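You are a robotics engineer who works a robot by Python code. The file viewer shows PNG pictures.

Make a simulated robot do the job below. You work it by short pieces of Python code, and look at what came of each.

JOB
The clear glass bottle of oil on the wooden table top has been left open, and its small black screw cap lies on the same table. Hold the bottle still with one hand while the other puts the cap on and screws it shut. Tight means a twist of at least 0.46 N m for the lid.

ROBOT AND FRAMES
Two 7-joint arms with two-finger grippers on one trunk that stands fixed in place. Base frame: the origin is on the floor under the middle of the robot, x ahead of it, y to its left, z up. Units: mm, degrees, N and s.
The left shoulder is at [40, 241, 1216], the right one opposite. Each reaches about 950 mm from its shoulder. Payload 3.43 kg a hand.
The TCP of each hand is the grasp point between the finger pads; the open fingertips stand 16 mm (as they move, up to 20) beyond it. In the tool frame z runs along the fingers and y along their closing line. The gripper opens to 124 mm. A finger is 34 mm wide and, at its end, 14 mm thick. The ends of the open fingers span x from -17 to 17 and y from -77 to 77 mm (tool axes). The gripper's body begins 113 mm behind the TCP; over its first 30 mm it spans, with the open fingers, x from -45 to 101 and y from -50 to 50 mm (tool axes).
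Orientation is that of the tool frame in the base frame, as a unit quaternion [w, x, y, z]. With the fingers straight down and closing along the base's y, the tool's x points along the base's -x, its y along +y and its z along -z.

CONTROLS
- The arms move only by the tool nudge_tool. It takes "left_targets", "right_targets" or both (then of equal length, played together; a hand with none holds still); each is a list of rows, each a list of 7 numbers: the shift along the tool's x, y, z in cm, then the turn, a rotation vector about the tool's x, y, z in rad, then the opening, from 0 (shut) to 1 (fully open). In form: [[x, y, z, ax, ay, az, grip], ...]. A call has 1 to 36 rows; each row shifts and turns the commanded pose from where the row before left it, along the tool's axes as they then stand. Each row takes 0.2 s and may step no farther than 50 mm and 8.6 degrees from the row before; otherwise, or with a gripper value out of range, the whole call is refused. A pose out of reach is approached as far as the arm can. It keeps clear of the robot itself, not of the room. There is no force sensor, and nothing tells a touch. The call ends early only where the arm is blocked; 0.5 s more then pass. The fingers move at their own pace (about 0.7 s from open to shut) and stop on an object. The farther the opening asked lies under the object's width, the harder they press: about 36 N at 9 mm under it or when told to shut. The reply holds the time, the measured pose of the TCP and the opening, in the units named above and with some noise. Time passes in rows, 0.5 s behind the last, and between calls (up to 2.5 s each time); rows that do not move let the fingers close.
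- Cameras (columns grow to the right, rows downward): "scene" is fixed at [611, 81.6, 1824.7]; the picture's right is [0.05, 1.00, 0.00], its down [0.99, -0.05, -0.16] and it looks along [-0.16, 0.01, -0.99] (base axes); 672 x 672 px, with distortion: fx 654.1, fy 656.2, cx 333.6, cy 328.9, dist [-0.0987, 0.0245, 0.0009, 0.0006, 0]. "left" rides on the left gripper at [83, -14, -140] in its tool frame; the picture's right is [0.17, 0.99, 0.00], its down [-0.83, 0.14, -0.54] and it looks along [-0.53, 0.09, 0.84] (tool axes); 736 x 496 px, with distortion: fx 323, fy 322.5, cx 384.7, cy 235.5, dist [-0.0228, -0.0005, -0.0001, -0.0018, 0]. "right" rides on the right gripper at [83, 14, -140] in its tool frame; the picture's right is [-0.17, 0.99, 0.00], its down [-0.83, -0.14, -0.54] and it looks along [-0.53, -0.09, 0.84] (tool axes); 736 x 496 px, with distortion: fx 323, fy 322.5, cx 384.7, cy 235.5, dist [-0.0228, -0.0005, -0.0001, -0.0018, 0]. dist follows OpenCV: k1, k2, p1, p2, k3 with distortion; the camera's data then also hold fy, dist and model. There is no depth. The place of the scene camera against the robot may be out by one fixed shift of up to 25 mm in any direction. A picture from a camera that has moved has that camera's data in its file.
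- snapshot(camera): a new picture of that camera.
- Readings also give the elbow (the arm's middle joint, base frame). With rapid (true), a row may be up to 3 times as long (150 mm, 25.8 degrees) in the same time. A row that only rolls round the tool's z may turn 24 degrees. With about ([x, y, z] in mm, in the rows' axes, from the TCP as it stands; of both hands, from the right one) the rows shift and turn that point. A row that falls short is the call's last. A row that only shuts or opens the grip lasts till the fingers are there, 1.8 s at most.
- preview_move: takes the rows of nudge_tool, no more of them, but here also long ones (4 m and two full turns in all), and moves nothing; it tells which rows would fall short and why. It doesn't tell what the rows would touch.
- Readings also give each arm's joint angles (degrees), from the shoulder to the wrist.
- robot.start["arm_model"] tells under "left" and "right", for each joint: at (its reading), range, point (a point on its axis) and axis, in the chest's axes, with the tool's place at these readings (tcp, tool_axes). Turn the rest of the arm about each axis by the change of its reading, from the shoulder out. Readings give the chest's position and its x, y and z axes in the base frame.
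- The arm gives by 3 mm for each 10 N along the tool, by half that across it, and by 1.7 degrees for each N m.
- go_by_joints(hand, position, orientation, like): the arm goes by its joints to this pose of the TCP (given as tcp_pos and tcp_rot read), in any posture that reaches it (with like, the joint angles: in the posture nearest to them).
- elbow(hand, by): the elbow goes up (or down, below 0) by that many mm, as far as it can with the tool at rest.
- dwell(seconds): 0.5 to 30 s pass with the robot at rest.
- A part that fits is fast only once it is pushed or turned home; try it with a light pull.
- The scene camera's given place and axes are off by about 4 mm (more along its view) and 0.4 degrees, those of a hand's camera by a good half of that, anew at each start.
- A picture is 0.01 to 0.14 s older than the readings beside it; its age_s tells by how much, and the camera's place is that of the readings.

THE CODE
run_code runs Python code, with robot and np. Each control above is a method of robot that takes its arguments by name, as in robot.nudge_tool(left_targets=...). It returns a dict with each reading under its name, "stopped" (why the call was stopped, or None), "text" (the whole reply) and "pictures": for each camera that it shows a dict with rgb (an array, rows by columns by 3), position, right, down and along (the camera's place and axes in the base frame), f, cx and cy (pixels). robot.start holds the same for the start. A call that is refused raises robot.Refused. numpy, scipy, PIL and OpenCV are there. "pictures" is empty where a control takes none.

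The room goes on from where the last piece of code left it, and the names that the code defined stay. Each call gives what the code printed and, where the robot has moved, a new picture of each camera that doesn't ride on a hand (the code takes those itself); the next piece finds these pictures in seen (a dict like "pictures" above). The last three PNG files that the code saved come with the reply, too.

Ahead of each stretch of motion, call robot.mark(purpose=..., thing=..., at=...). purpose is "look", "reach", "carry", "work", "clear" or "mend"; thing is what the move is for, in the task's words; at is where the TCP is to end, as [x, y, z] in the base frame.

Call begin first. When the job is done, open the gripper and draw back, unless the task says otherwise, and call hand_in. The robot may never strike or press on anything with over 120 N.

Request:
begin()

```text
The code runs in /workdir/runs/start0.
clock: 0.0
left_tcp_pos: [353.9, 216.9, 1199.9]
left_tcp_rot: [-0.001, -0.032, 0.999, -0.001]
left_opening: 124.1
left_joint angles: [121.2, 53.6, -84.2, 122.9, -105.0, 132.0, -149.9]
left_elbow: [245.6, 518.6, 1342.6]
right_tcp_pos: [327.5, -94.6, 1191.3]
right_tcp_rot: [-0.001, -0.031, 1.0, 0.0]
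right_opening: 123.7
right_joint angles: [112.7, 33.2, -73.6, 122.8, -103.4, 128.1, -133.2]
right_elbow: [332.9, -415.4, 1348.7]
chest position: [0.8, -0.3, 1214.6]
chest axes: [[1.0, 0.0, 0.0], [0.0, 1.0, 0.0], [0.0, 0.0, 1.0]]
at 0 s; pictures: scene
```

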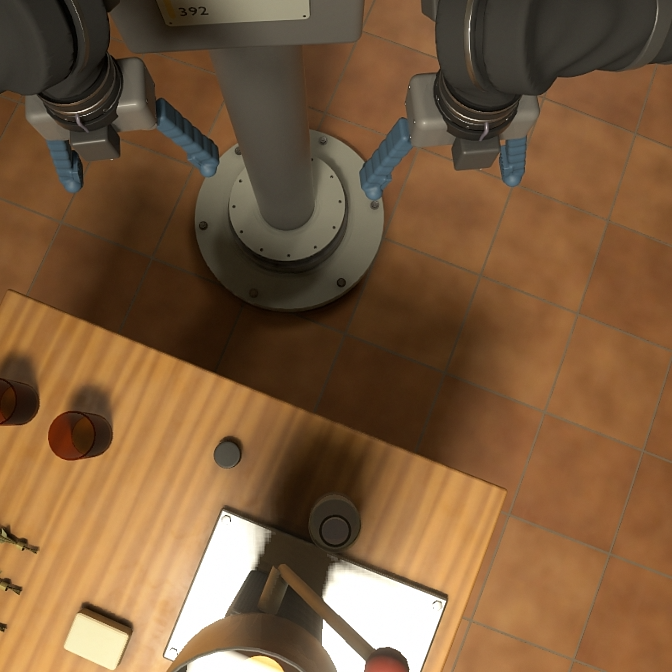

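```python
import numpy as np, cv2, json
from PIL import Image
print({k:(v if k not in('pictures','text') else '...') for k,v in robot.start.items()})
P={}
for c in ['scene','left','right']:
    r=robot.snapshot(camera=c)
    p=r['pictures'][c]; P[c]=p
    print(c,{k:v for k,v in p.items() if k!='rgb'})
im=P['scene']['rgb']
Image.fromarray(im[400:640,180:460]).resize((1120,960),Image.BICUBIC).save('s_zoom.png')
Image.fromarray(P['left']['rgb']).save('l0.png')
Image.fromarray(P['right']['rgb']).save('r0.png')
```

```text
{'stopped': None, 'text': '...', 'clock': 0.0, 'left_tcp_pos': [353.9, 216.9, 1199.9], 'left_tcp_rot': [-0.001, -0.032, 0.999, -0.001], 'left_opening': 124.1, 'left_joint angles': [121.2, 53.6, -84.2, 122.9, -105.0, 132.0, -149.9], 'left_elbow': [245.6, 518.6, 1342.6], 'right_tcp_pos': [327.5, -94.6, 1191.3], 'right_tcp_rot': [-0.001, -0.031, 1.0, 0.0], 'right_opening': 123.7, 'right_joint angles': [112.7, 33.2, -73.6, 122.8, -103.4, 128.1, -133.2], 'right_elbow': [332.9, -415.4, 1348.7], 'chest position': [0.8, -0.3, 1214.6], 'chest axes': [[1.0, 0.0, 0.0], [0.0, 1.0, 0.0], [0.0, 0.0, 1.0]], 'pictures': '...', 'arm_model': {'left': {'at': [121.22, 53.58, -84.21, 122.95, -104.97, 131.98, -149.87], 'range': [[-66.0, 170.0], [-23.0, 147.0], [-147.0, 147.0], [2.0, 144.0], [-164.0, 164.0], [-164.0, 164.0], [-172.0, 172.0]], 'point': [[40.0, 168.3, 0.0], [40.0, 241.2, 0.0], [95.8, 329.7, 33.8], [245.7, 517.5, 128.4], [296.9, 429.2, 171.9], [354.4, 218.1, 229.2], [354.4, 217.9, 174.2]], 'axis': [[0.0, -1.0, 0.0], [-0.5184, 0.0, 0.8552], [-0.5077, -0.8047, -0.3078], [0.5852, -0.0599, -0.8087], [-0.2545, 0.9333, -0.2533], [0.3859, 0.7764, 0.4983], [0.0005, 0.0021, 1.0]], 'slides': [False, False, False, False, False, False, False], 'tcp': [354.3, 217.5, -15.8], 'tool_axes':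 [[-0.9979, -0.0643, 0.0006], [-0.0643, 0.9979, -0.0021], [-0.0005, -0.0021, -1.0]]}, 'right': {'at': [112.68, 33.24, -73.6, 122.82, -103.42, 128.1, -133.24], 'range': [[-66.0, 170.0], [-23.0, 147.0], [-147.0, 147.0], [2.0, 144.0], [-164.0, 164.0], [-164.0, 164.0], [-172.0, 172.0]], 'point': [[40.0, -168.4, 0.0], [40.0, -241.3, 0.0], [124.8, -301.5, 35.4], [334.4, -416.9, 132.6], [350.2, -314.3, 171.7], [327.1, -94.5, 220.2], [327.0, -94.4, 165.2]], 'axis': [[0.0, -1.0, 0.0], [0.3855, 0.0, -0.9227], [0.7717, -0.5481, 0.3224], [-0.5126, -0.2361, 0.8255], [-0.1021, 0.9714, 0.2144], [-0.6661, 0.5549, -0.4984], [-0.0012, 0.0018, -1.0]], 'slides': [False, False, False, False, False, False, False], 'tcp': [326.8, -94.1, -24.8], 'tool_axes': [[-0.9982, -0.0605, 0.001], [-0.0605, 0.9982, 0.0019], [-0.0012, 0.0018, -1.0]]}}}
scene {'position': array([ 611. ,   81.6, 1824.7]), 'right': array([0.05  , 0.9987, 0.    ]), 'down': array([ 0.9861, -0.0494, -0.1589]), 'along': array([-0.1587,  0.0079, -0.9873]), 'f': 654.1, 'cx': 333.6, 'cy': 328.9, 'fy': 656.2, 'dist': array([-0.0987,  0.0245,  0.0009,  0.0006,  0.    ]), 'model': 'radial', 'age_s': 0.02}
left {'position': array([ 273. ,  198.3, 1340.1]), 'right': array([-0.2292,  0.9734, -0.0025]), 'down': array([0.8198, 0.1944, 0.5386]), 'along': array([ 0.5248,  0.1214, -0.8425]), 'f': 323.0, 'cx': 384.7, 'cy': 235.5, 'fy': 322.5, 'dist': array([-0.0228, -0.0005, -0.0001, -0.0018,  0.    ]), 'model': 'radial', 'age_s': 0.04}
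right {'position': array([ 243.2,  -85.2, 1331.2]), 'right': array([1.076e-01, 9.942e-01, 6.000e-04]), 'down': array([ 0.8385, -0.0911,  0.5373]), 'along': array([ 0.5342, -0.0572, -0.8434]), 'f': 323.0, 'cx': 384.7, 'cy': 235.5, 'fy': 322.5, 'dist': array([-0.0228, -0.0005, -0.0001, -0.0018,  0.    ]), 'model': 'radial', 'age_s': 0.038}
at 0 s; pictures: s_zoom.png, l0.png, r0.png
```

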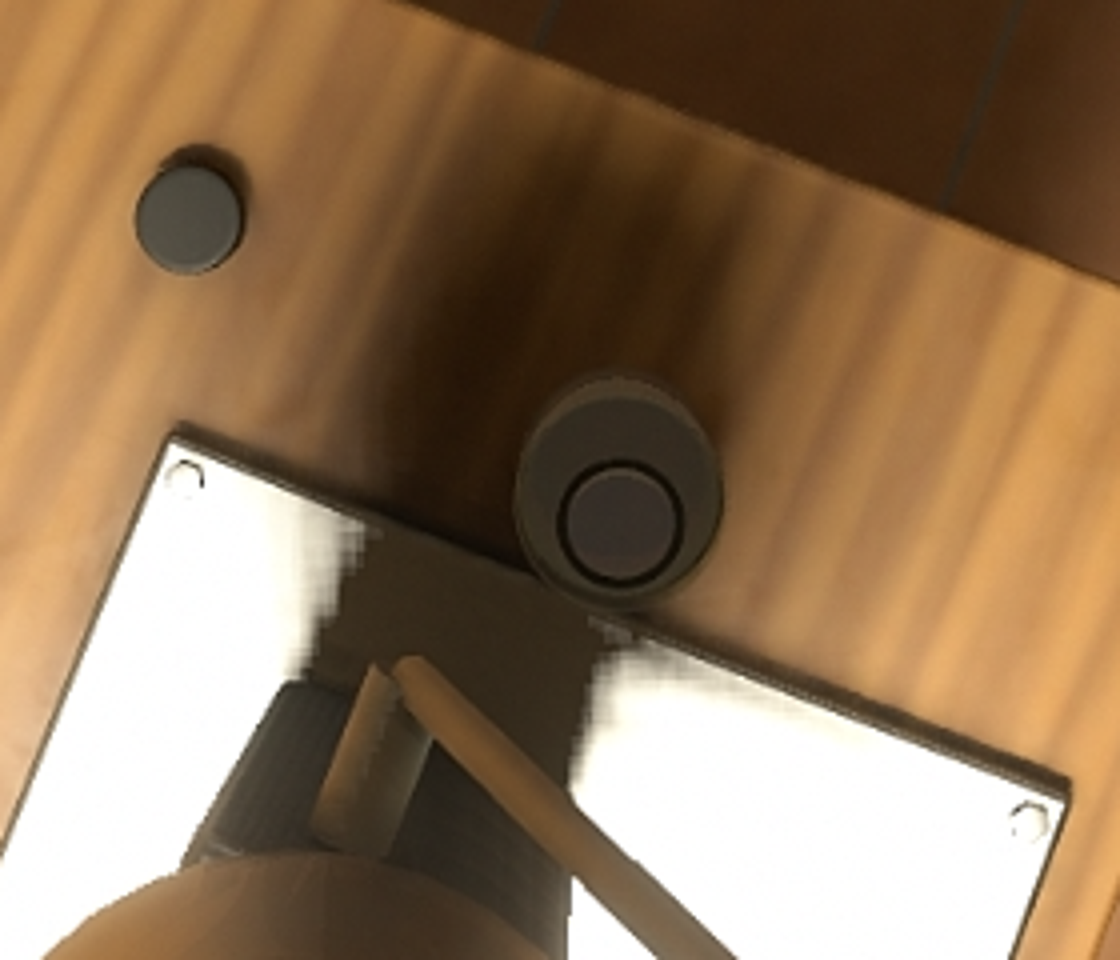

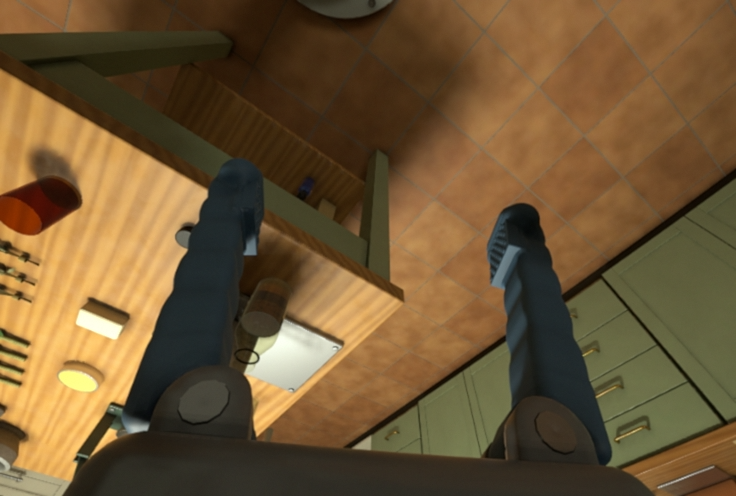

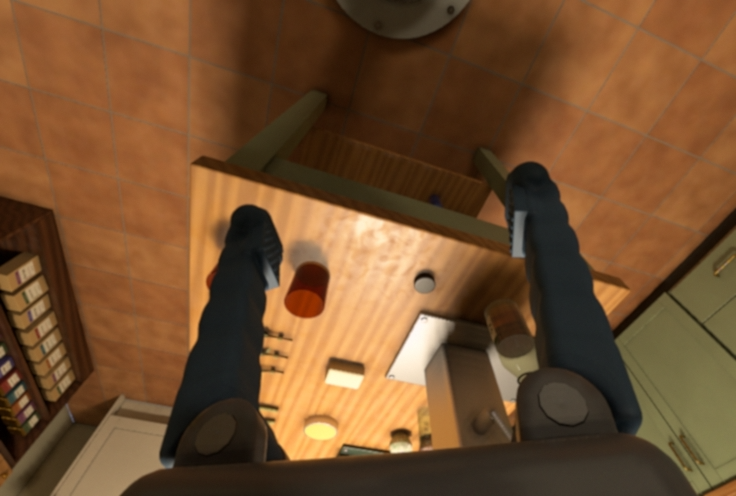

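```python
def zoom(p,x0,y0,x1,y1,s,fn,gain=1.0,grid=10):
    im=p['rgb'][y0:y1,x0:x1].astype(np.float32)
    im=255*(im/255)**(1/gain)
    im=cv2.resize(im,None,fx=s,fy=s,interpolation=cv2.INTER_CUBIC).clip(0,255).astype(np.uint8).copy()
    if grid:
        for x in range((x0//grid+1)*grid,x1,grid):
            X=int((x-x0+0.5)*s); cv2.line(im,(X,0),(X,8),(0,255,255),1)
            if x%(2*grid)==0: cv2.putText(im,str(x),(X-12,20),cv2.FONT_HERSHEY_SIMPLEX,0.4,(0,255,255),1)
        for y in range((y0//grid+1)*grid,y1,grid):
            Y=int((y-y0+0.5)*s); cv2.line(im,(0,Y),(8,Y),(0,255,255),1)
            if y%(2*grid)==0: cv2.putText(im,str(y),(10,Y+4),cv2.FONT_HERSHEY_SIMPLEX,0.4,(0,255,255),1)
    if fn: Image.fromarray(im).save(fn)
    return im
def Kd(p):
    return np.array([[p['f'],0,p['cx']],[0,p['fy'],p['cy']],[0,0,1.]]),np.array(p['dist'],float)
def ray(p,u,v):
    K,d=Kd(p)
    xy=cv2.undistortPointsIter(np.array([[[u,v]]],float),K,d,None,None,(3,50,1e-9))[0,0]
    r=xy[0]*p['right']+xy[1]*p['down']+p['along']
    return np.array(p['position'],float),r/np.linalg.norm(r)
def proj(p,X):
    X=np.atleast_2d(np.array(X,float))-p['position']
    c=np.stack([X@p['right'],X@p['down'],X@p['along']],1)
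    K,d=Kd(p)
    return cv2.projectPoints(c,np.zeros(3),np.zeros(3),K,d)[0][:,0,:]
def tri(obs):
    A=np.zeros((3,3));b=np.zeros(3);rs=[]
    for p,u,v in obs:
        o,r=ray(p,u,v);M=np.eye(3)-np.outer(r,r);A+=M;b+=M@o;rs.append((o,M))
    X=np.linalg.solve(A,b)
    return X,[round(float(np.linalg.norm(M@(X-o))),1) for o,M in rs]
def atz(p,u,v,z):
    o,r=ray(p,u,v);return o+r*(z-o[2])/r[2]
zoom(P['left'],160,210,360,410,5,'a.png',1.5)
zoom(P['right'],380,250,580,450,5,'b.png',1.5)
zoom(P['scene'],200,420,400,620,5,'c.png',1.5);
```

```text
at 0 s; pictures: a.png, b.png, c.png
```

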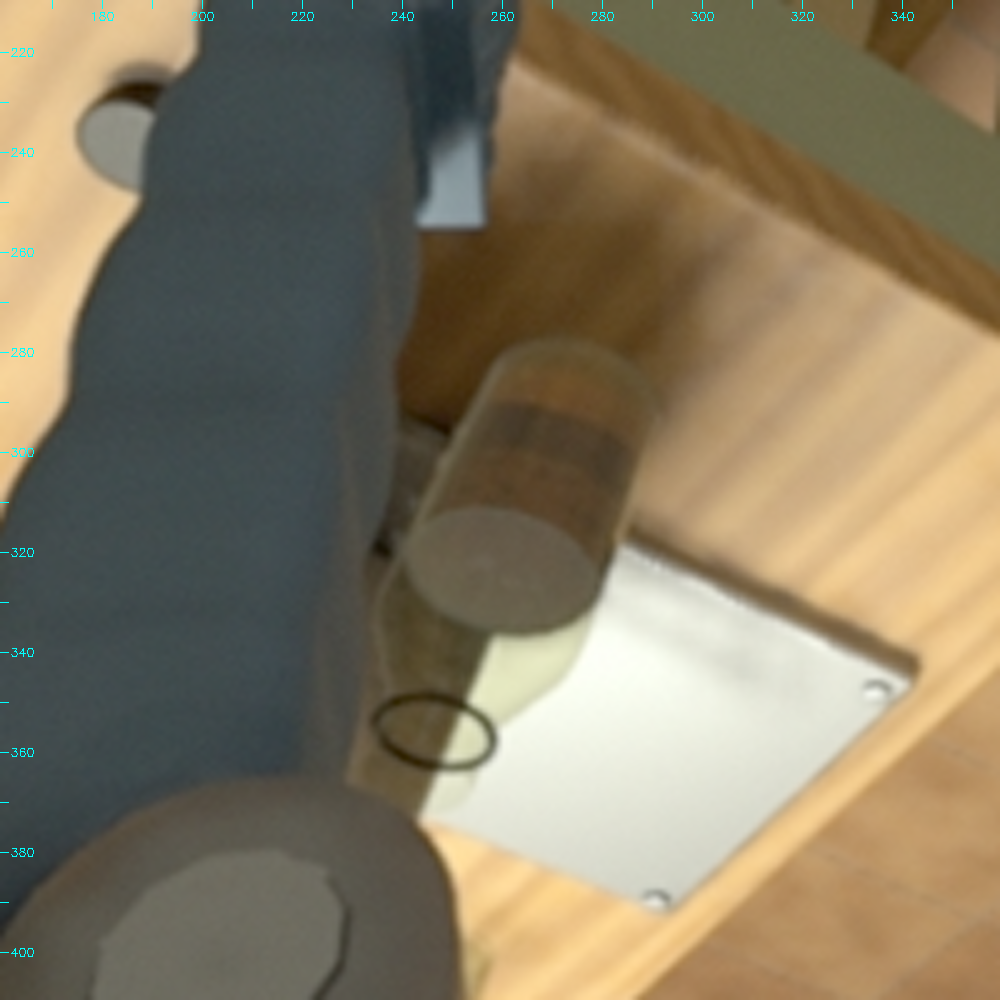

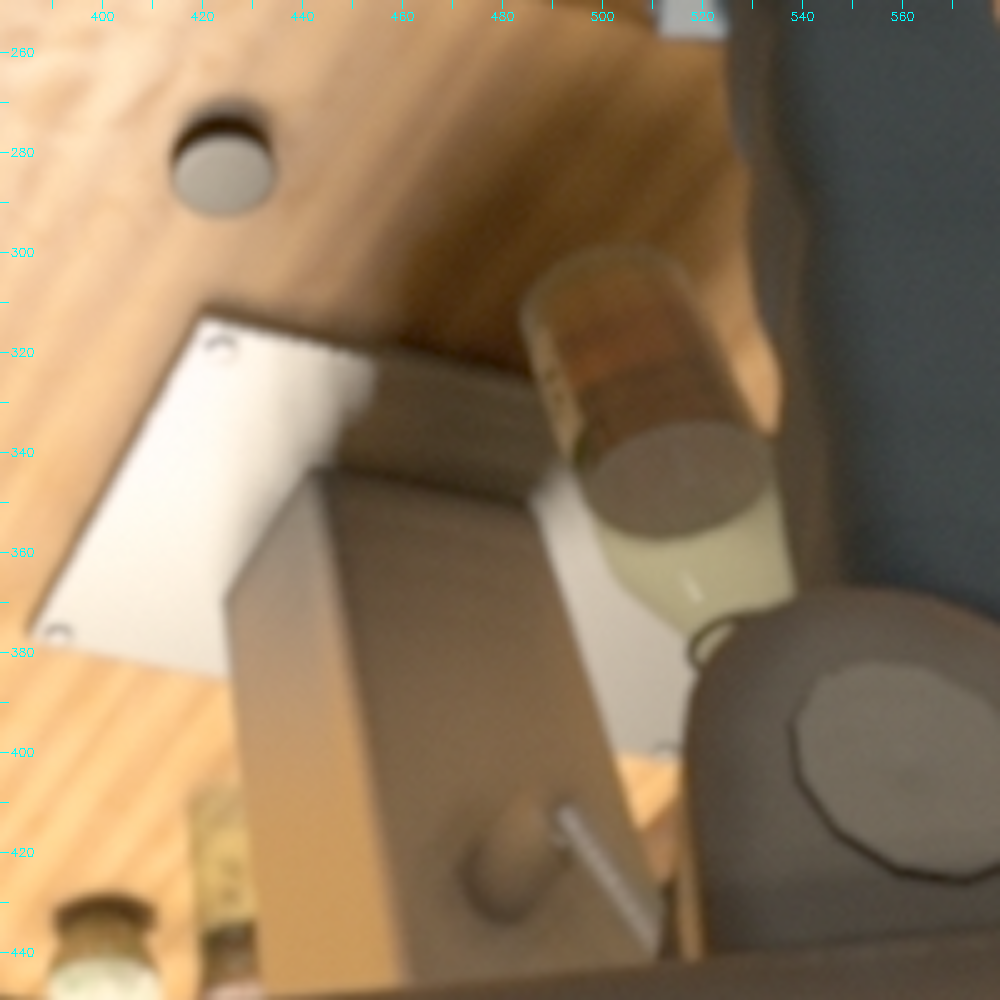

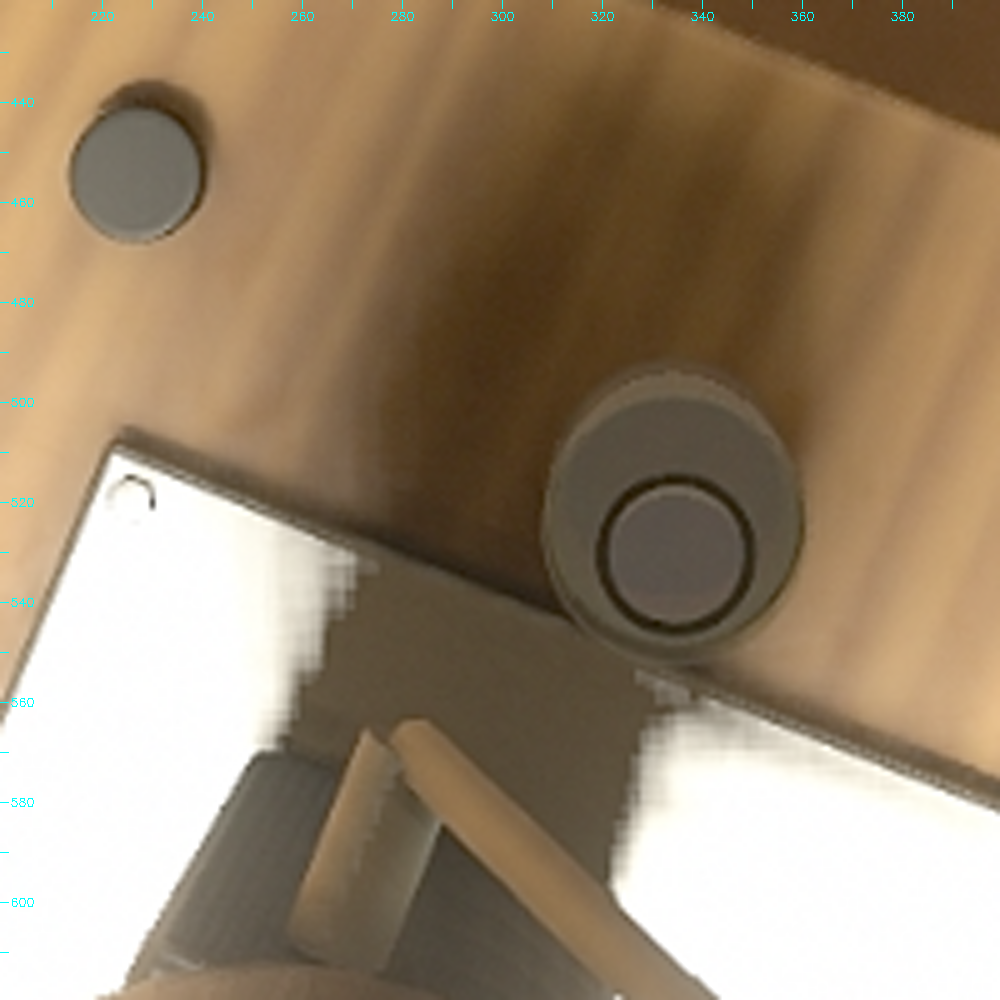

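```python
S,L,R=P['scene'],P['left'],P['right']
print('screw A',tri([(S,225.7,519.3),(R,423.5,319.3)]))
print('screw B',tri([(S,437.2,605.5),(L,335,347.8)]))
print('screw C',tri([(R,513,400.5),(L,290.7,390)]))
print('cap',tri([(S,226.8,454.5),(R,424.3,284.5)]),tri([(L,185.5,238.5),(R,424.3,284.5)]))
print('oil',tri([(L,259.5,323.7),(R,514.5,345.5)]),tri([(L,259.5,323.7),(R,514.5,345.5),(S,334.5,523)]))
print('ring',tri([(L,246.3,355.8),(S,334.7,530.5)]))
print('corner',tri([(L,403,291),(R,628,286)]),tri([(L,403,291),(R,628,286),(S,506,491)]))
print('corner2',tri([(R,193,164),(S,9,291)]))
zoom(S,160,500,480,672,3,'a.png',1.3)
zoom(R,300,290,620,496,3,'b.png',1.5)
zoom(L,220,330,290,390,14,'c.png',1.5);
```

```text
screw A (array([718.9654045 , -67.3559238 , 896.63295416]), [6.6, 6.6])
screw B (array([853.19273026, 218.91147969, 890.38099499]), [6.5, 6.5])
screw C (array([1030.92106568,  145.04726548,  892.15262946]), [0.9, 0.9])
cap (array([630.11379793, -62.59683163, 897.71870253]), [6.9, 6.9]) (array([629.6674706 , -56.11080816, 896.63146429]), [1.0, 1.0])
oil (array([723.18098805,  89.01900464, 967.11848397]), [0.6, 0.6]) (array([722.65582186,  84.85265147, 967.72700566]), [4.2, 3.9, 7.8])
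ring (array([ 725.42997765,   82.96631673, 1028.25294984]), [6.0, 6.0])
corner (array([686.94972534, 329.00757232, 874.39815964]), [6.4, 6.4]) (array([701.38006841, 333.41726472, 860.731952  ]), [8.3, 8.3, 7.4])
corner2 (array([ 377.20961231, -394.56115603,  872.21235913]), [7.8, 7.8])
at 0 s; pictures: a.png, b.png, c.png
```

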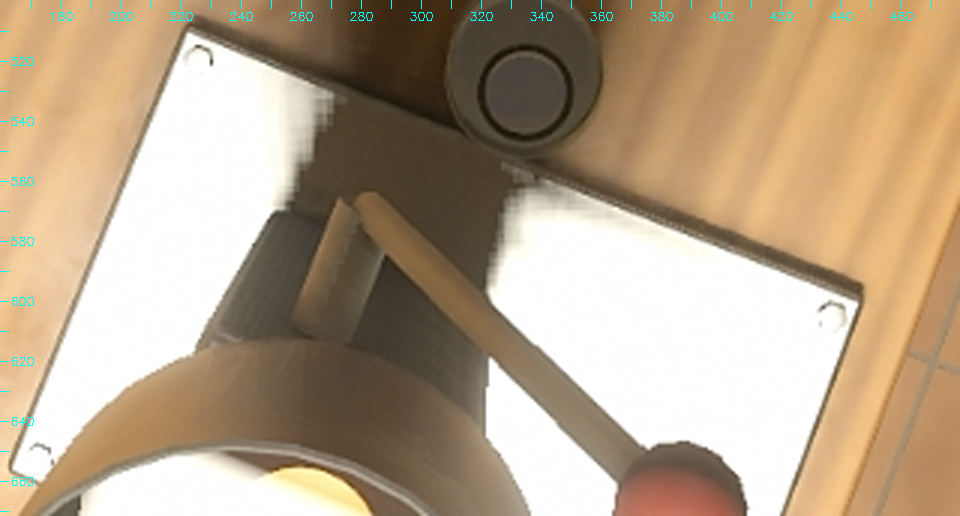

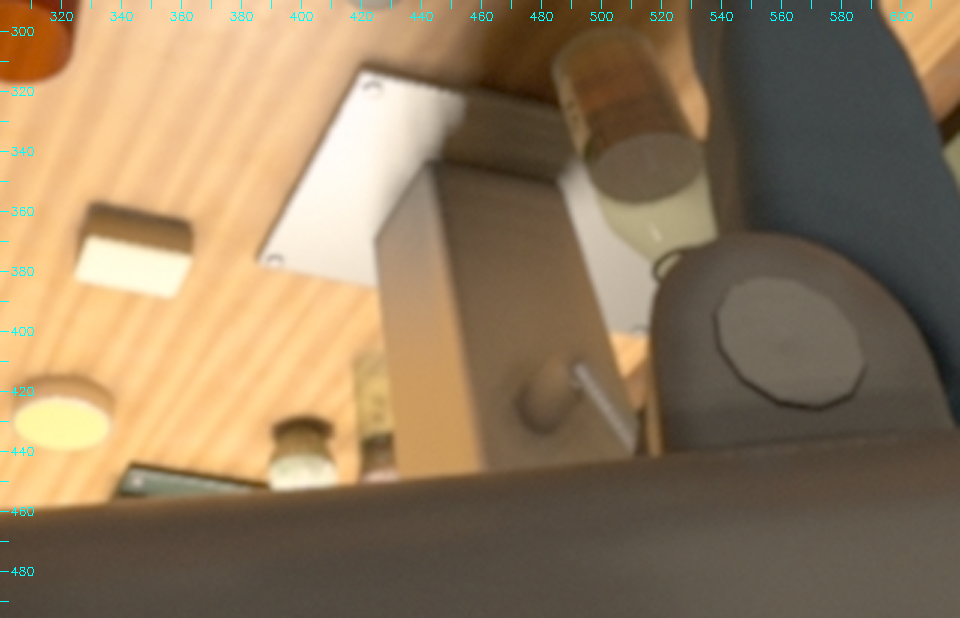

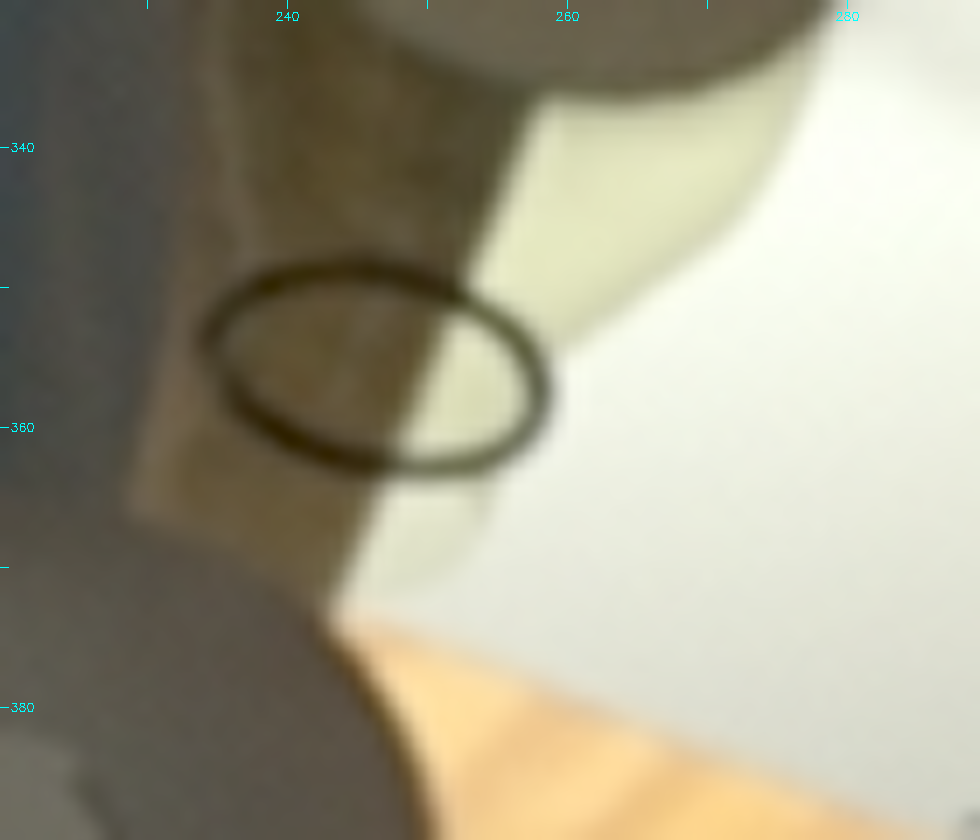

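```python
from scipy.optimize import least_squares
from scipy.spatial.transform import Rotation as Rot
def adj(p,dp,dr=(0,0,0)):
    q=dict(p);Rm=Rot.from_rotvec(dr).as_matrix()
    q['position']=np.array(p['position'])+dp
    for k in('right','down','along'): q[k]=Rm@np.array(p[k])
    return q
feat=[ {'S':(225.7,519.3),'R':(423.5,319.3)},
 {'S':(437.2,605.5),'L':(335,347.8)},
 {'R':(513,400.5),'L':(290.7,390)},
 {'S':(226.8,454.5),'R':(424.3,284.5),'L':(185.5,238.5)},
 {'L':(259.5,323.7),'R':(514.5,345.5),'S':(334.5,523)},
 {'L':(246.3,355.9),'S':(334.7,530.5)},
 {'S':(173,652),'R':(391,376.7)},
]
def cams(x):
    return {'S':adj(S,x[0:3],x[3:6]),'L':adj(L,x[6:9],x[9:12]),'R':adj(R,x[12:15],x[15:18])}
def res(x):
    C=cams(x);X=x[18:].reshape(-1,3);r=[]
    for f,Xi in zip(feat,X):
        for k,uv in f.items(): r+=list((proj(C[k],Xi)[0]-uv)/0.6)
    r+=list(x[0:3]/13)+list(x[3:6]/0.006)+list(x[6:9]/2)+list(x[9:12]/0.005)+list(x[12:15]/2)+list(x[15:18]/0.005)
    zz=X[[0,1,2,6],2]; r+=list((zz-zz.mean())/0.5)
    r+=list((X[4,:2]-X[5,:2])/0.5)
    return np.array(r)
C0={'S':S,'L':L,'R':R}
x0=np.r_[np.zeros(18),np.concatenate([tri([(C0[k],*uv) for k,uv in f.items()])[0] for f in feat])]
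sol=least_squares(res,x0,x_scale='jac');x=sol.x
np.set_printoptions(precision=3,suppress=True,linewidth=150)
print(x[:18].reshape(-1,3),x[18:].reshape(-1,3),sol.cost)
C=cams(x);S2,L2,R2=C['S'],C['L'],C['R']
print('shaft end',tri([(S2,278,568),(R2,492,412)]))
print('shaft base',tri([(S2,268,612),(R2,480,424)]))
print('body base corners',atz(R2,444,343,890),atz(R2,485,350,890),atz(R2,425,368,890))
for z in (1000,1050,1100,1150,1200,1250,1300): print(z,'knob',atz(S2,386,668,z),proj(L2,atz(S2,386,668,z)),proj(R2,atz(S2,386,668,z)),'hopper front',atz(S2,262,613,z))
```

```text
[[-1.624  9.956 -1.318]
 [ 0.003 -0.    -0.   ]
 [ 0.05  -0.04  -0.313]
 [ 0.002  0.    -0.002]
 [-0.012 -0.195  0.344]
 [ 0.    -0.001  0.001]] [[ 719.089  -60.912  894.808]
 [ 849.468  224.588  894.736]
 [1026.606  144.656  894.781]
 [ 630.251  -56.278  895.908]
 [ 721.565   89.445  968.294]
 [ 721.627   89.541 1031.467]
 [ 894.733 -140.101  894.822]] 1.4224641068313237
shaft end (array([ 755.038,   25.602, 1062.443]), [2.0, 2.0])
shaft base (array([ 804.681,   11.686, 1054.803]), [2.2, 2.2])
body base corners [799.495 -20.847 890.   ] [832.127  65.585 890.   ] [879.244 -63.144 890.   ]
1000 knob [ 892.317  142.956 1000.   ] [[281.352 401.888]] [[537.82 414.21]] hopper front [ 820.156   -3.583 1000.   ]
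1050 knob [ 875.135  139.834 1050.   ] [[272.412 424.059]] [[548.426 437.052]] hopper front [ 807.356    2.194 1050.   ]
1100 knob [ 857.954  136.713 1100.   ] [[261.725 450.573]] [[560.974 464.171]] hopper front [ 794.556    7.971 1100.   ]
1150 knob [ 840.772  133.592 1150.   ] [[248.747 482.789]] [[576.014 496.822]] hopper front [ 781.757   13.749 1150.   ]
1200 knob [ 823.59   130.471 1200.   ] [[232.697 522.661]] [[594.298 536.755]] hopper front [ 768.957   19.526 1200.   ]
1250 knob [ 806.409  127.349 1250.   ] [[212.442 573.036]] [[616.836 586.402]] hopper front [ 756.158   25.303 1250.   ]
1300 knob [ 789.227  124.228 1300.   ] [[186.351 638.046]] [[644.88  649.001]] hopper front [ 743.358   31.081 1300.   ]
at 0 s; pictures: none, as the robot has not moved
```

```python
# plane of lever in right cam
o,r1=ray(R2,492.5,411.5);_,r2=ray(R2,511,439);n=np.cross(r1,r2)
for uv in [(283,567),(305,588),(330,611),(355,636),(372,652),(386,668)]:
    os_,rs=ray(S2,*uv);t=((o-os_)@n)/(rs@n);X=os_+t*rs;print(uv,X,np.linalg.norm(X[:2]-[721.6,89.5]))
print('table corners',atz(S2,506,491,880),atz(S2,9,291,880),atz(L2,403,291,880),atz(R2,193,164,880))
print('glasses',atz(S2,88,436,880),atz(S2,15,403,880))
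def draw(p,pts_list,x0,y0,x1,y1,s,fn,gain=1.4):
    im=zoom(p,x0,y0,x1,y1,s,None,gain)
    for pts,col in pts_list:
        uv=proj(p,pts);q=((uv-[x0,y0]+0.5)*s)
        for a in q:
            if abs(a[0])<1e4 and abs(a[1])<1e4: cv2.circle(im,(int(round(a[0])),int(round(a[1]))),1,col,-1)
    if fn: Image.fromarray(im).save(fn)
    return im
def circ(c,r,z,n=48):
    a=np.linspace(0,2*np.pi,n,endpoint=False);return np.c_[c[0]+r*np.cos(a),c[1]+r*np.sin(a),np.full(n,z)]
B=np.array([721.6,89.5])
prof=[(880,32,(255,0,0)),(968,30,(0,255,0)),(1000,32,(0,0,255)),(1031.5,18.5,(255,0,255)),(1050,15,(255,255,0))]
pl=[(circ(B,r,z),c) for z,r,c in prof]
draw(L2,pl,215,265,315,385,8,'a.png');draw(R2,pl,470,285,570,405,8,'b.png')
cp=[(circ((630.2,-56.3),18.7,896),(255,0,0)),(circ((630.2,-56.3),18.7,880),(0,255,0))]
a=draw(R2,cp,404,262,444,302,12,None);b=draw(S2,cp,207,432,247,472,12,None);c=draw(L2,cp,166,215,206,255,12,None)
Image.fromarray(np.hstack([a,b,c])).save('c.png')
```

```text
(283, 567) [ 754.359   29.587 1064.737] 68.28405390491962
(305, 588) [ 765.104   56.243 1124.691] 54.75995892984464
(330, 611) [ 774.363   81.737 1183.183] 53.33146591669882
(355, 636) [ 784.905  103.151 1229.189] 64.76029864386871
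(372, 652) [ 790.081  115.975 1258.027] 73.4202183606341
(386, 668) [ 797.455  125.723 1276.056] 84.05996355149071
table corners [702.433 335.173 880.   ] [ 375.638 -384.905  880.   ] [673.658 327.205 880.   ] [ 376.376 -380.628  880.   ]
glasses [ 596.223 -260.411  880.   ] [ 544.185 -370.834  880.   ]
at 0 s; pictures: a.png, b.png, c.png
```

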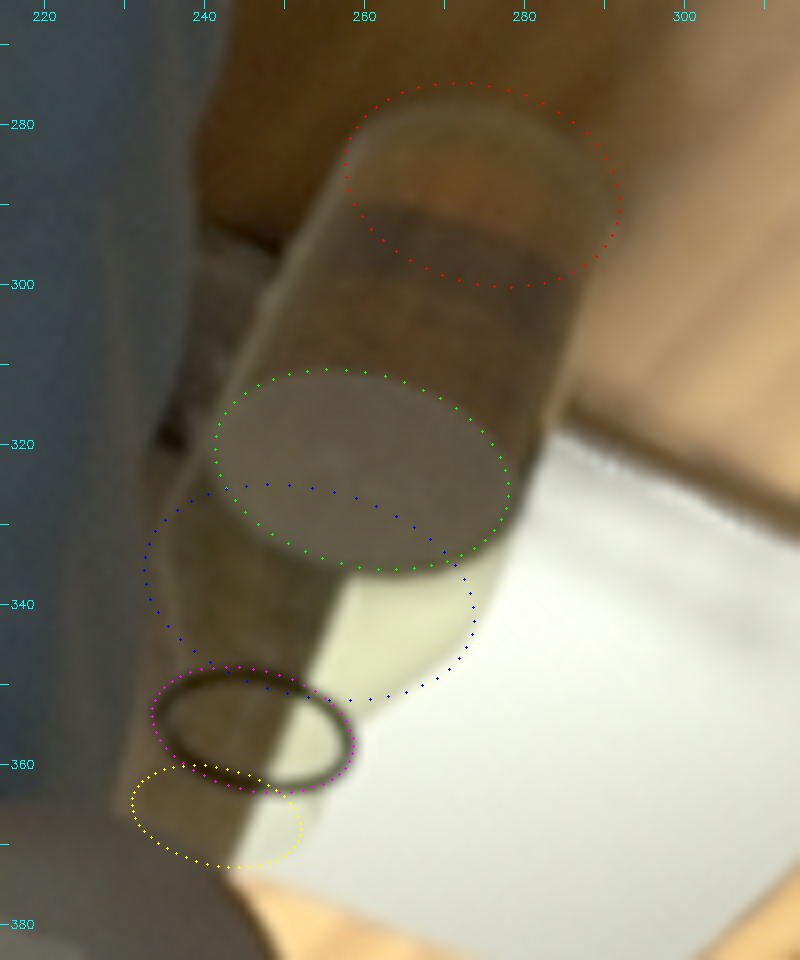

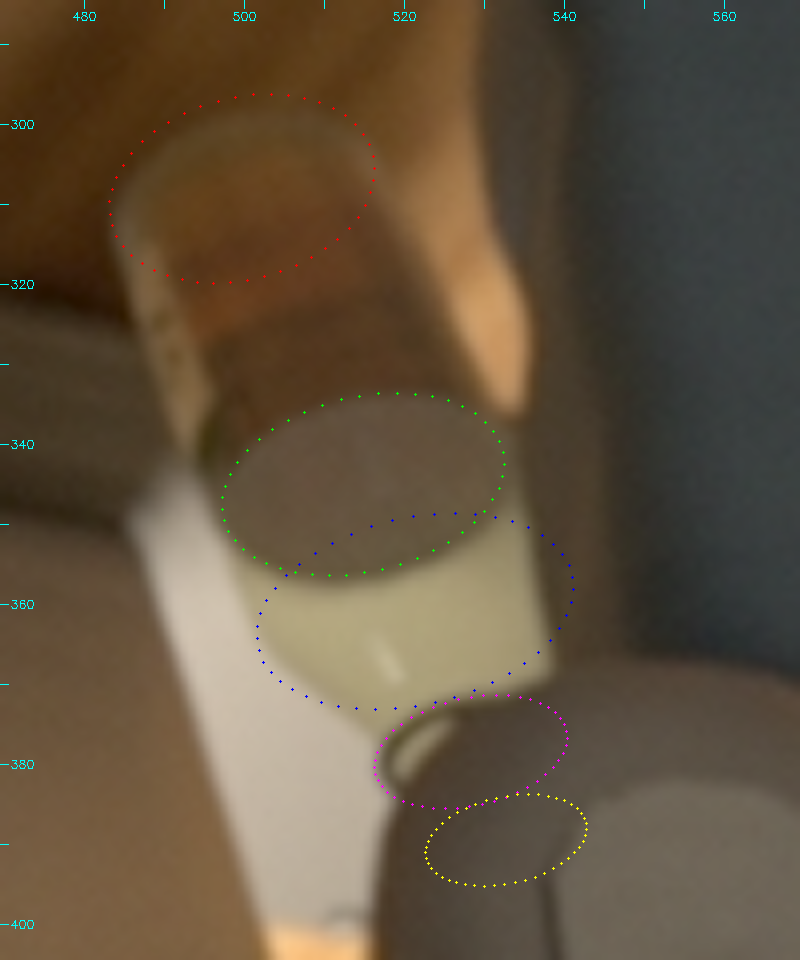

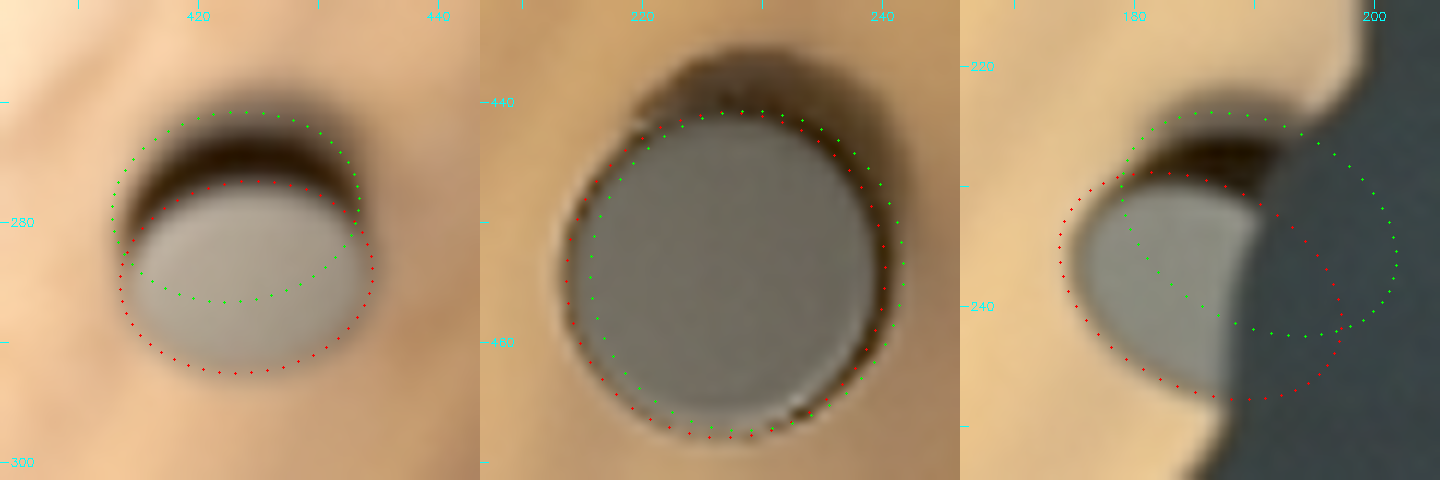

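```python
def Rq(q): return Rot.from_quat([q[1],q[2],q[3],q[0]]).as_matrix()
st=robot.start
TL0=(np.array(st['left_tcp_pos']),Rq(st['left_tcp_rot']));TR0=(np.array(st['right_tcp_pos']),Rq(st['right_tcp_rot']))
def toolpts(T,pts): return T[0]+np.atleast_2d(np.array(pts,float))@T[1].T
def line(a,b,n=20): return np.linspace(a,b,n)
pl=[]
for s in(1,-1):
  for z,c in((16,(255,0,0)),(0,(0,255,0)),(-16,(255,255,0))):
    pl.append((toolpts(TL0,np.vstack([line((-17,s*62,z),(17,s*62,z)),line((17,s*62,z),(17,s*77,z),10)])),c))
a=draw(L,pl,470,190,560,310,8,None,2.0);b=draw(L,pl,200,150,290,270,8,None,2.0)
Image.fromarray(np.hstack([b,a])).save('a.png')
zoom(S,0,0,240,210,4,'b.png',1.6);zoom(S,340,0,580,210,4,'c.png',1.6);
```

```text
at 0 s; pictures: a.png, b.png, c.png
```

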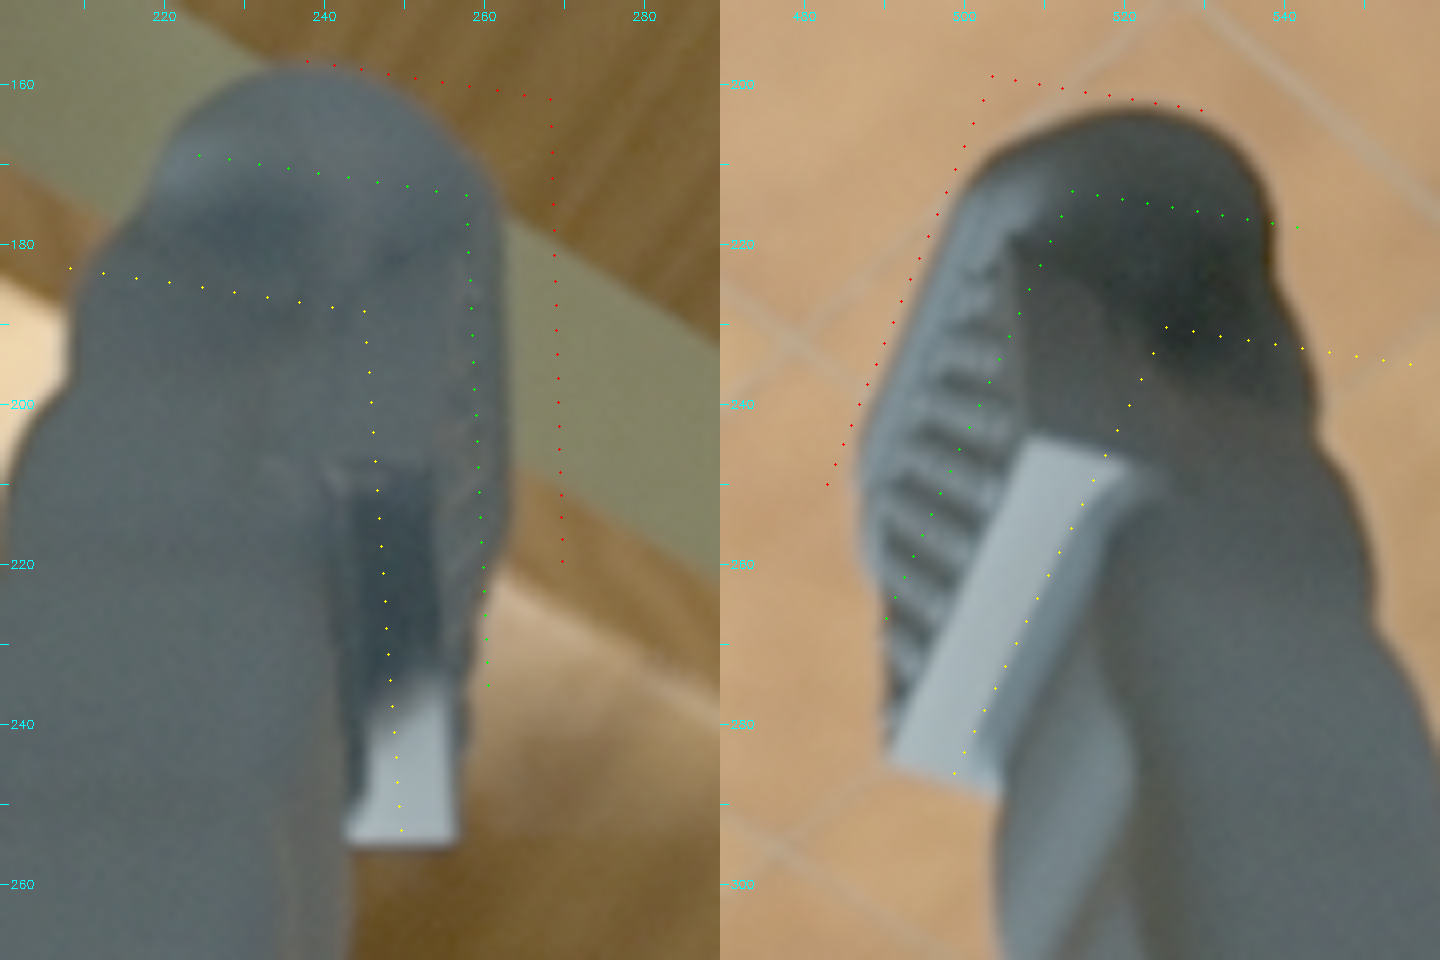

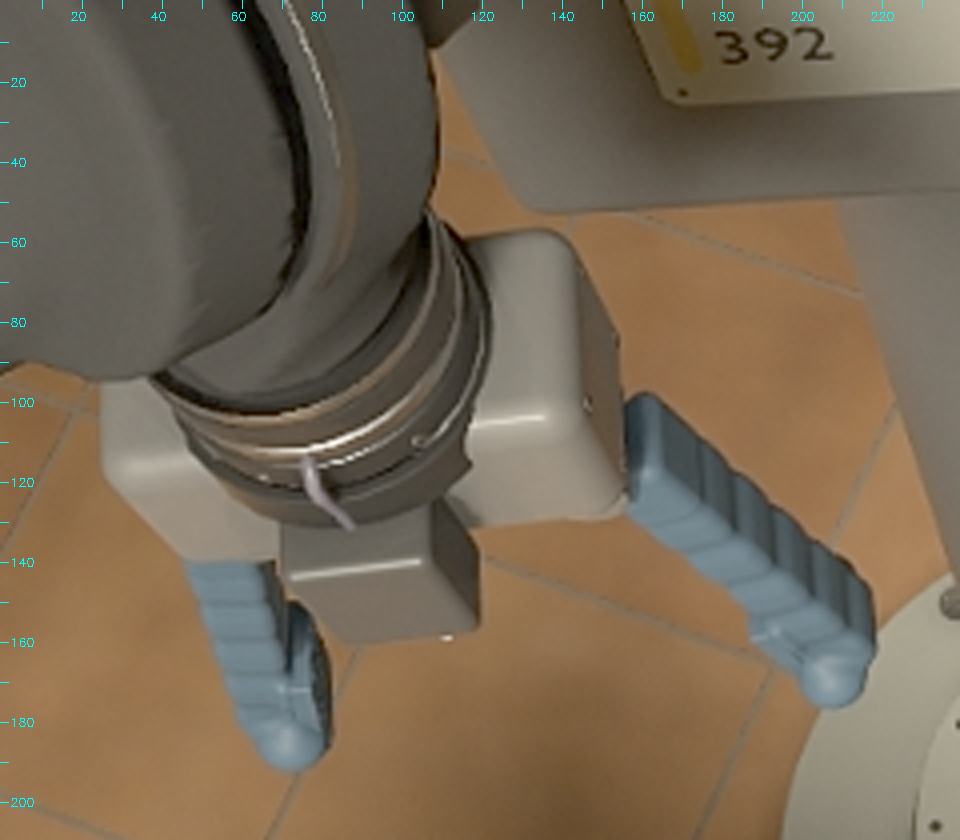

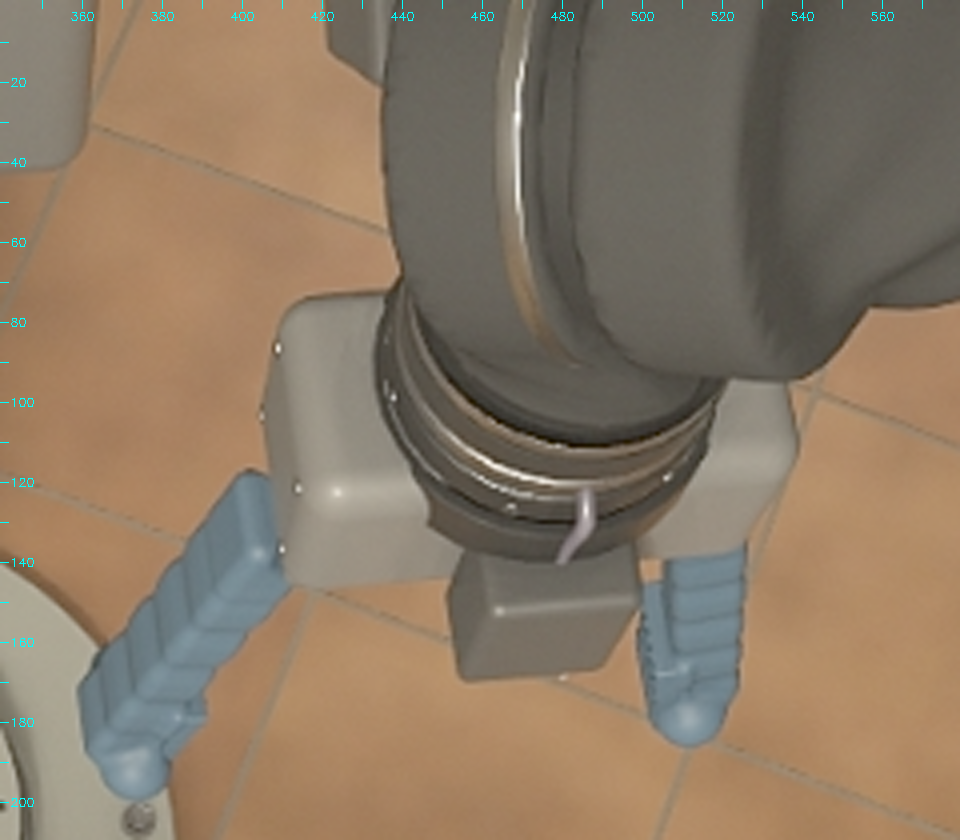

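```python
from scipy.spatial.transform import Slerp
AM=st['arm_model'];CH=np.array(st['chest position'])
def fk(h,q):
    m=AM[h];Rm=np.eye(3);t=np.zeros(3);pts=[]
    for i in range(7):
        p=np.array(m['point'][i]);pts.append(Rm@p+t+CH)
        a=np.array(m['axis'][i]);a=a/np.linalg.norm(a)
        Ri=Rot.from_rotvec(a*np.radians(q[i]-m['at'][i])).as_matrix()
        t=t+Rm@(p-Ri@p);Rm=Rm@Ri
    return Rm@np.array(m['tcp'])+t+CH,Rm@np.array(m['tool_axes']).T,pts
def Rdown(az):  # camera (tool x) azimuth
    a=np.radians(az);x=np.array([np.cos(a),np.sin(a),0]);z=np.array([0,0,-1.]);return np.c_[x,np.cross(z,x),z]
def Rside(az,pitch=0): # pitch: fingers below horizontal; 90 = Rdown(az)
    a=np.radians(az);p=np.radians(pitch);h=np.array([np.cos(a),np.sin(a),0]);u=np.array([0,0,1.])
    z=h*np.cos(p)-u*np.sin(p);x=h*np.sin(p)+u*np.cos(p);return np.c_[x,np.cross(z,x),z]
def rows_from(T0,poses,grips):
    p,Rm=T0;rows=[]
    for (p1,R1),g in zip(poses,grips):
        d=Rm.T@(np.array(p1)-p)/10;a=Rot.from_matrix(Rm.T@R1).as_rotvec()
        rows.append([float(v) for v in np.r_[d,a,g]]);p,Rm=np.array(p1,float),R1
    return rows
def rowmax(rows):
    r=np.array(rows);return round(np.linalg.norm(r[:,:3],axis=1).max()*10,1),round(np.degrees(np.linalg.norm(r[:,3:6],axis=1).max()),1)
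def ease(n,k=0.25):
    t=(np.arange(n)+0.5)/n;v=np.minimum(1,np.minimum(t,1-t)/k);s=np.cumsum(v);return s/s[-1]
def bez(pts,s):
    pts=[np.array(p,float) for p in pts]
    while len(pts)>1: pts=[(1-s)*a+s*b for a,b in zip(pts[:-1],pts[1:])]
    return pts[0]
def ik(h,p,Rm,q0,w=1e-3,elbz=None):
    lo,hi=np.array(AM[h]['range']).T
    def f(q):
        P_,R_,pts=fk(h,q);r=np.r_[P_-p,300*Rot.from_matrix(R_.T@Rm).as_rotvec(),w*(q-q0)]
        return r if elbz is None else np.r_[r,0.05*(pts[3][2]-elbz)]
    s=least_squares(f,np.clip(q0,lo+.01,hi-.01),bounds=(lo,hi));return s.x,np.linalg.norm(f(s.x)[:6])
def track(h,poses,q0):
    q=np.array(q0,float);out=[]
    for p,Rm in poses:
        q,e=ik(h,p,Rm,q,w=0.02);out.append((q.copy(),e,fk(h,q)[2][3]))
    return out
B3=np.array([721.6,89.5,958]);PHI=-35
def left_path(PHI,pitch,n=26,back=105):
    R1=Rside(PHI,pitch);a=R1[:,2];pre=B3-back*a
    az0=np.degrees(np.arctan2(TL0[1][1,0],TL0[1][0,0]))%360
    return [(bez([TL0[0],TL0[0]+[90,10,-70],pre-90*a+[0,0,15],pre],s),Rside(az0+(360+PHI-az0)*s,90+(pitch-90)*s)) for s in ease(n,0.15)]
for PH,pt in((-35,0),(-20,0),(-50,0),(-35,10)):
    lp=left_path(PH,pt);rows=rows_from(TL0,lp,[1]*len(lp));print(PH,pt,rowmax(rows))
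    tr=track('left',lp,st['left_joint angles'])
    for q,e,el in tr[4::7]: print('  ',q.round(0),round(e,1),el.round(0))
    r=robot.preview_move(left_targets=rows);print(r['text'])
```

```text
-35 0 (np.float64(19.7), np.float64(7.6))
   [ 113.   52.  -87.  112. -104.  132. -139.] 0.0 [ 269.  511. 1315.]
   [  86.   57.  -78.   94.  -85.  105. -106.] 0.0 [ 266.  531. 1207.]
   [ 53.  63. -64. 101. -57.  41. -79.] 0.0 [ 201.  555. 1111.]
   [ 26.  48. -48. 106. -50.  -9. -75.] 0.0 [174. 497. 988.]
every row is in reach
-20 0 (np.float64(19.3), np.float64(8.2))
   [ 113.   52.  -87.  112. -103.  131. -136.] 0.0 [ 269.  512. 1313.]
   [ 84.  59. -75. 101. -84.  97. -93.] 0.0 [ 254.  540. 1200.]
   [ 56.  66. -73. 115. -83.  18. -36.] 0.0 [ 191.  564. 1125.]
   [   2.    7.  -11.  113. -164.   29.  -21.] 0.0 [ 84. 280. 852.]
every row is in reach
-50 0 (np.float64(20.9), np.float64(7.0))
   [ 114.   52.  -88.  112. -104.  132. -142.] 0.0 [ 269.  511. 1316.]
   [  89.   53.  -82.   86.  -88.  114. -120.] 0.0 [ 284.  517. 1215.]
   [  58.   56.  -65.   82.  -56.   67. -100.] 0.0 [ 240.  531. 1108.]
   [  30.   47.  -43.   91.  -35.   25. -105.] 0.0 [193. 493. 994.]
every row is in reach
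-35 10 (np.float64(18.5), np.float64(7.3))
   [ 114.   52.  -87.  113. -104.  132. -138.] 0.0 [ 268.  511. 1317.]
   [  89.   56.  -78.   96.  -89.  108. -104.] 0.0 [ 271.  527. 1218.]
   [ 61.  63. -66. 103. -72.  47. -63.] 0.0 [ 213.  555. 1132.]
   [  23.   43.  -34.  111. -150.   26.    6.] 0.0 [171. 480. 968.]
every row is in reach
at 0 s; pictures: scene
```

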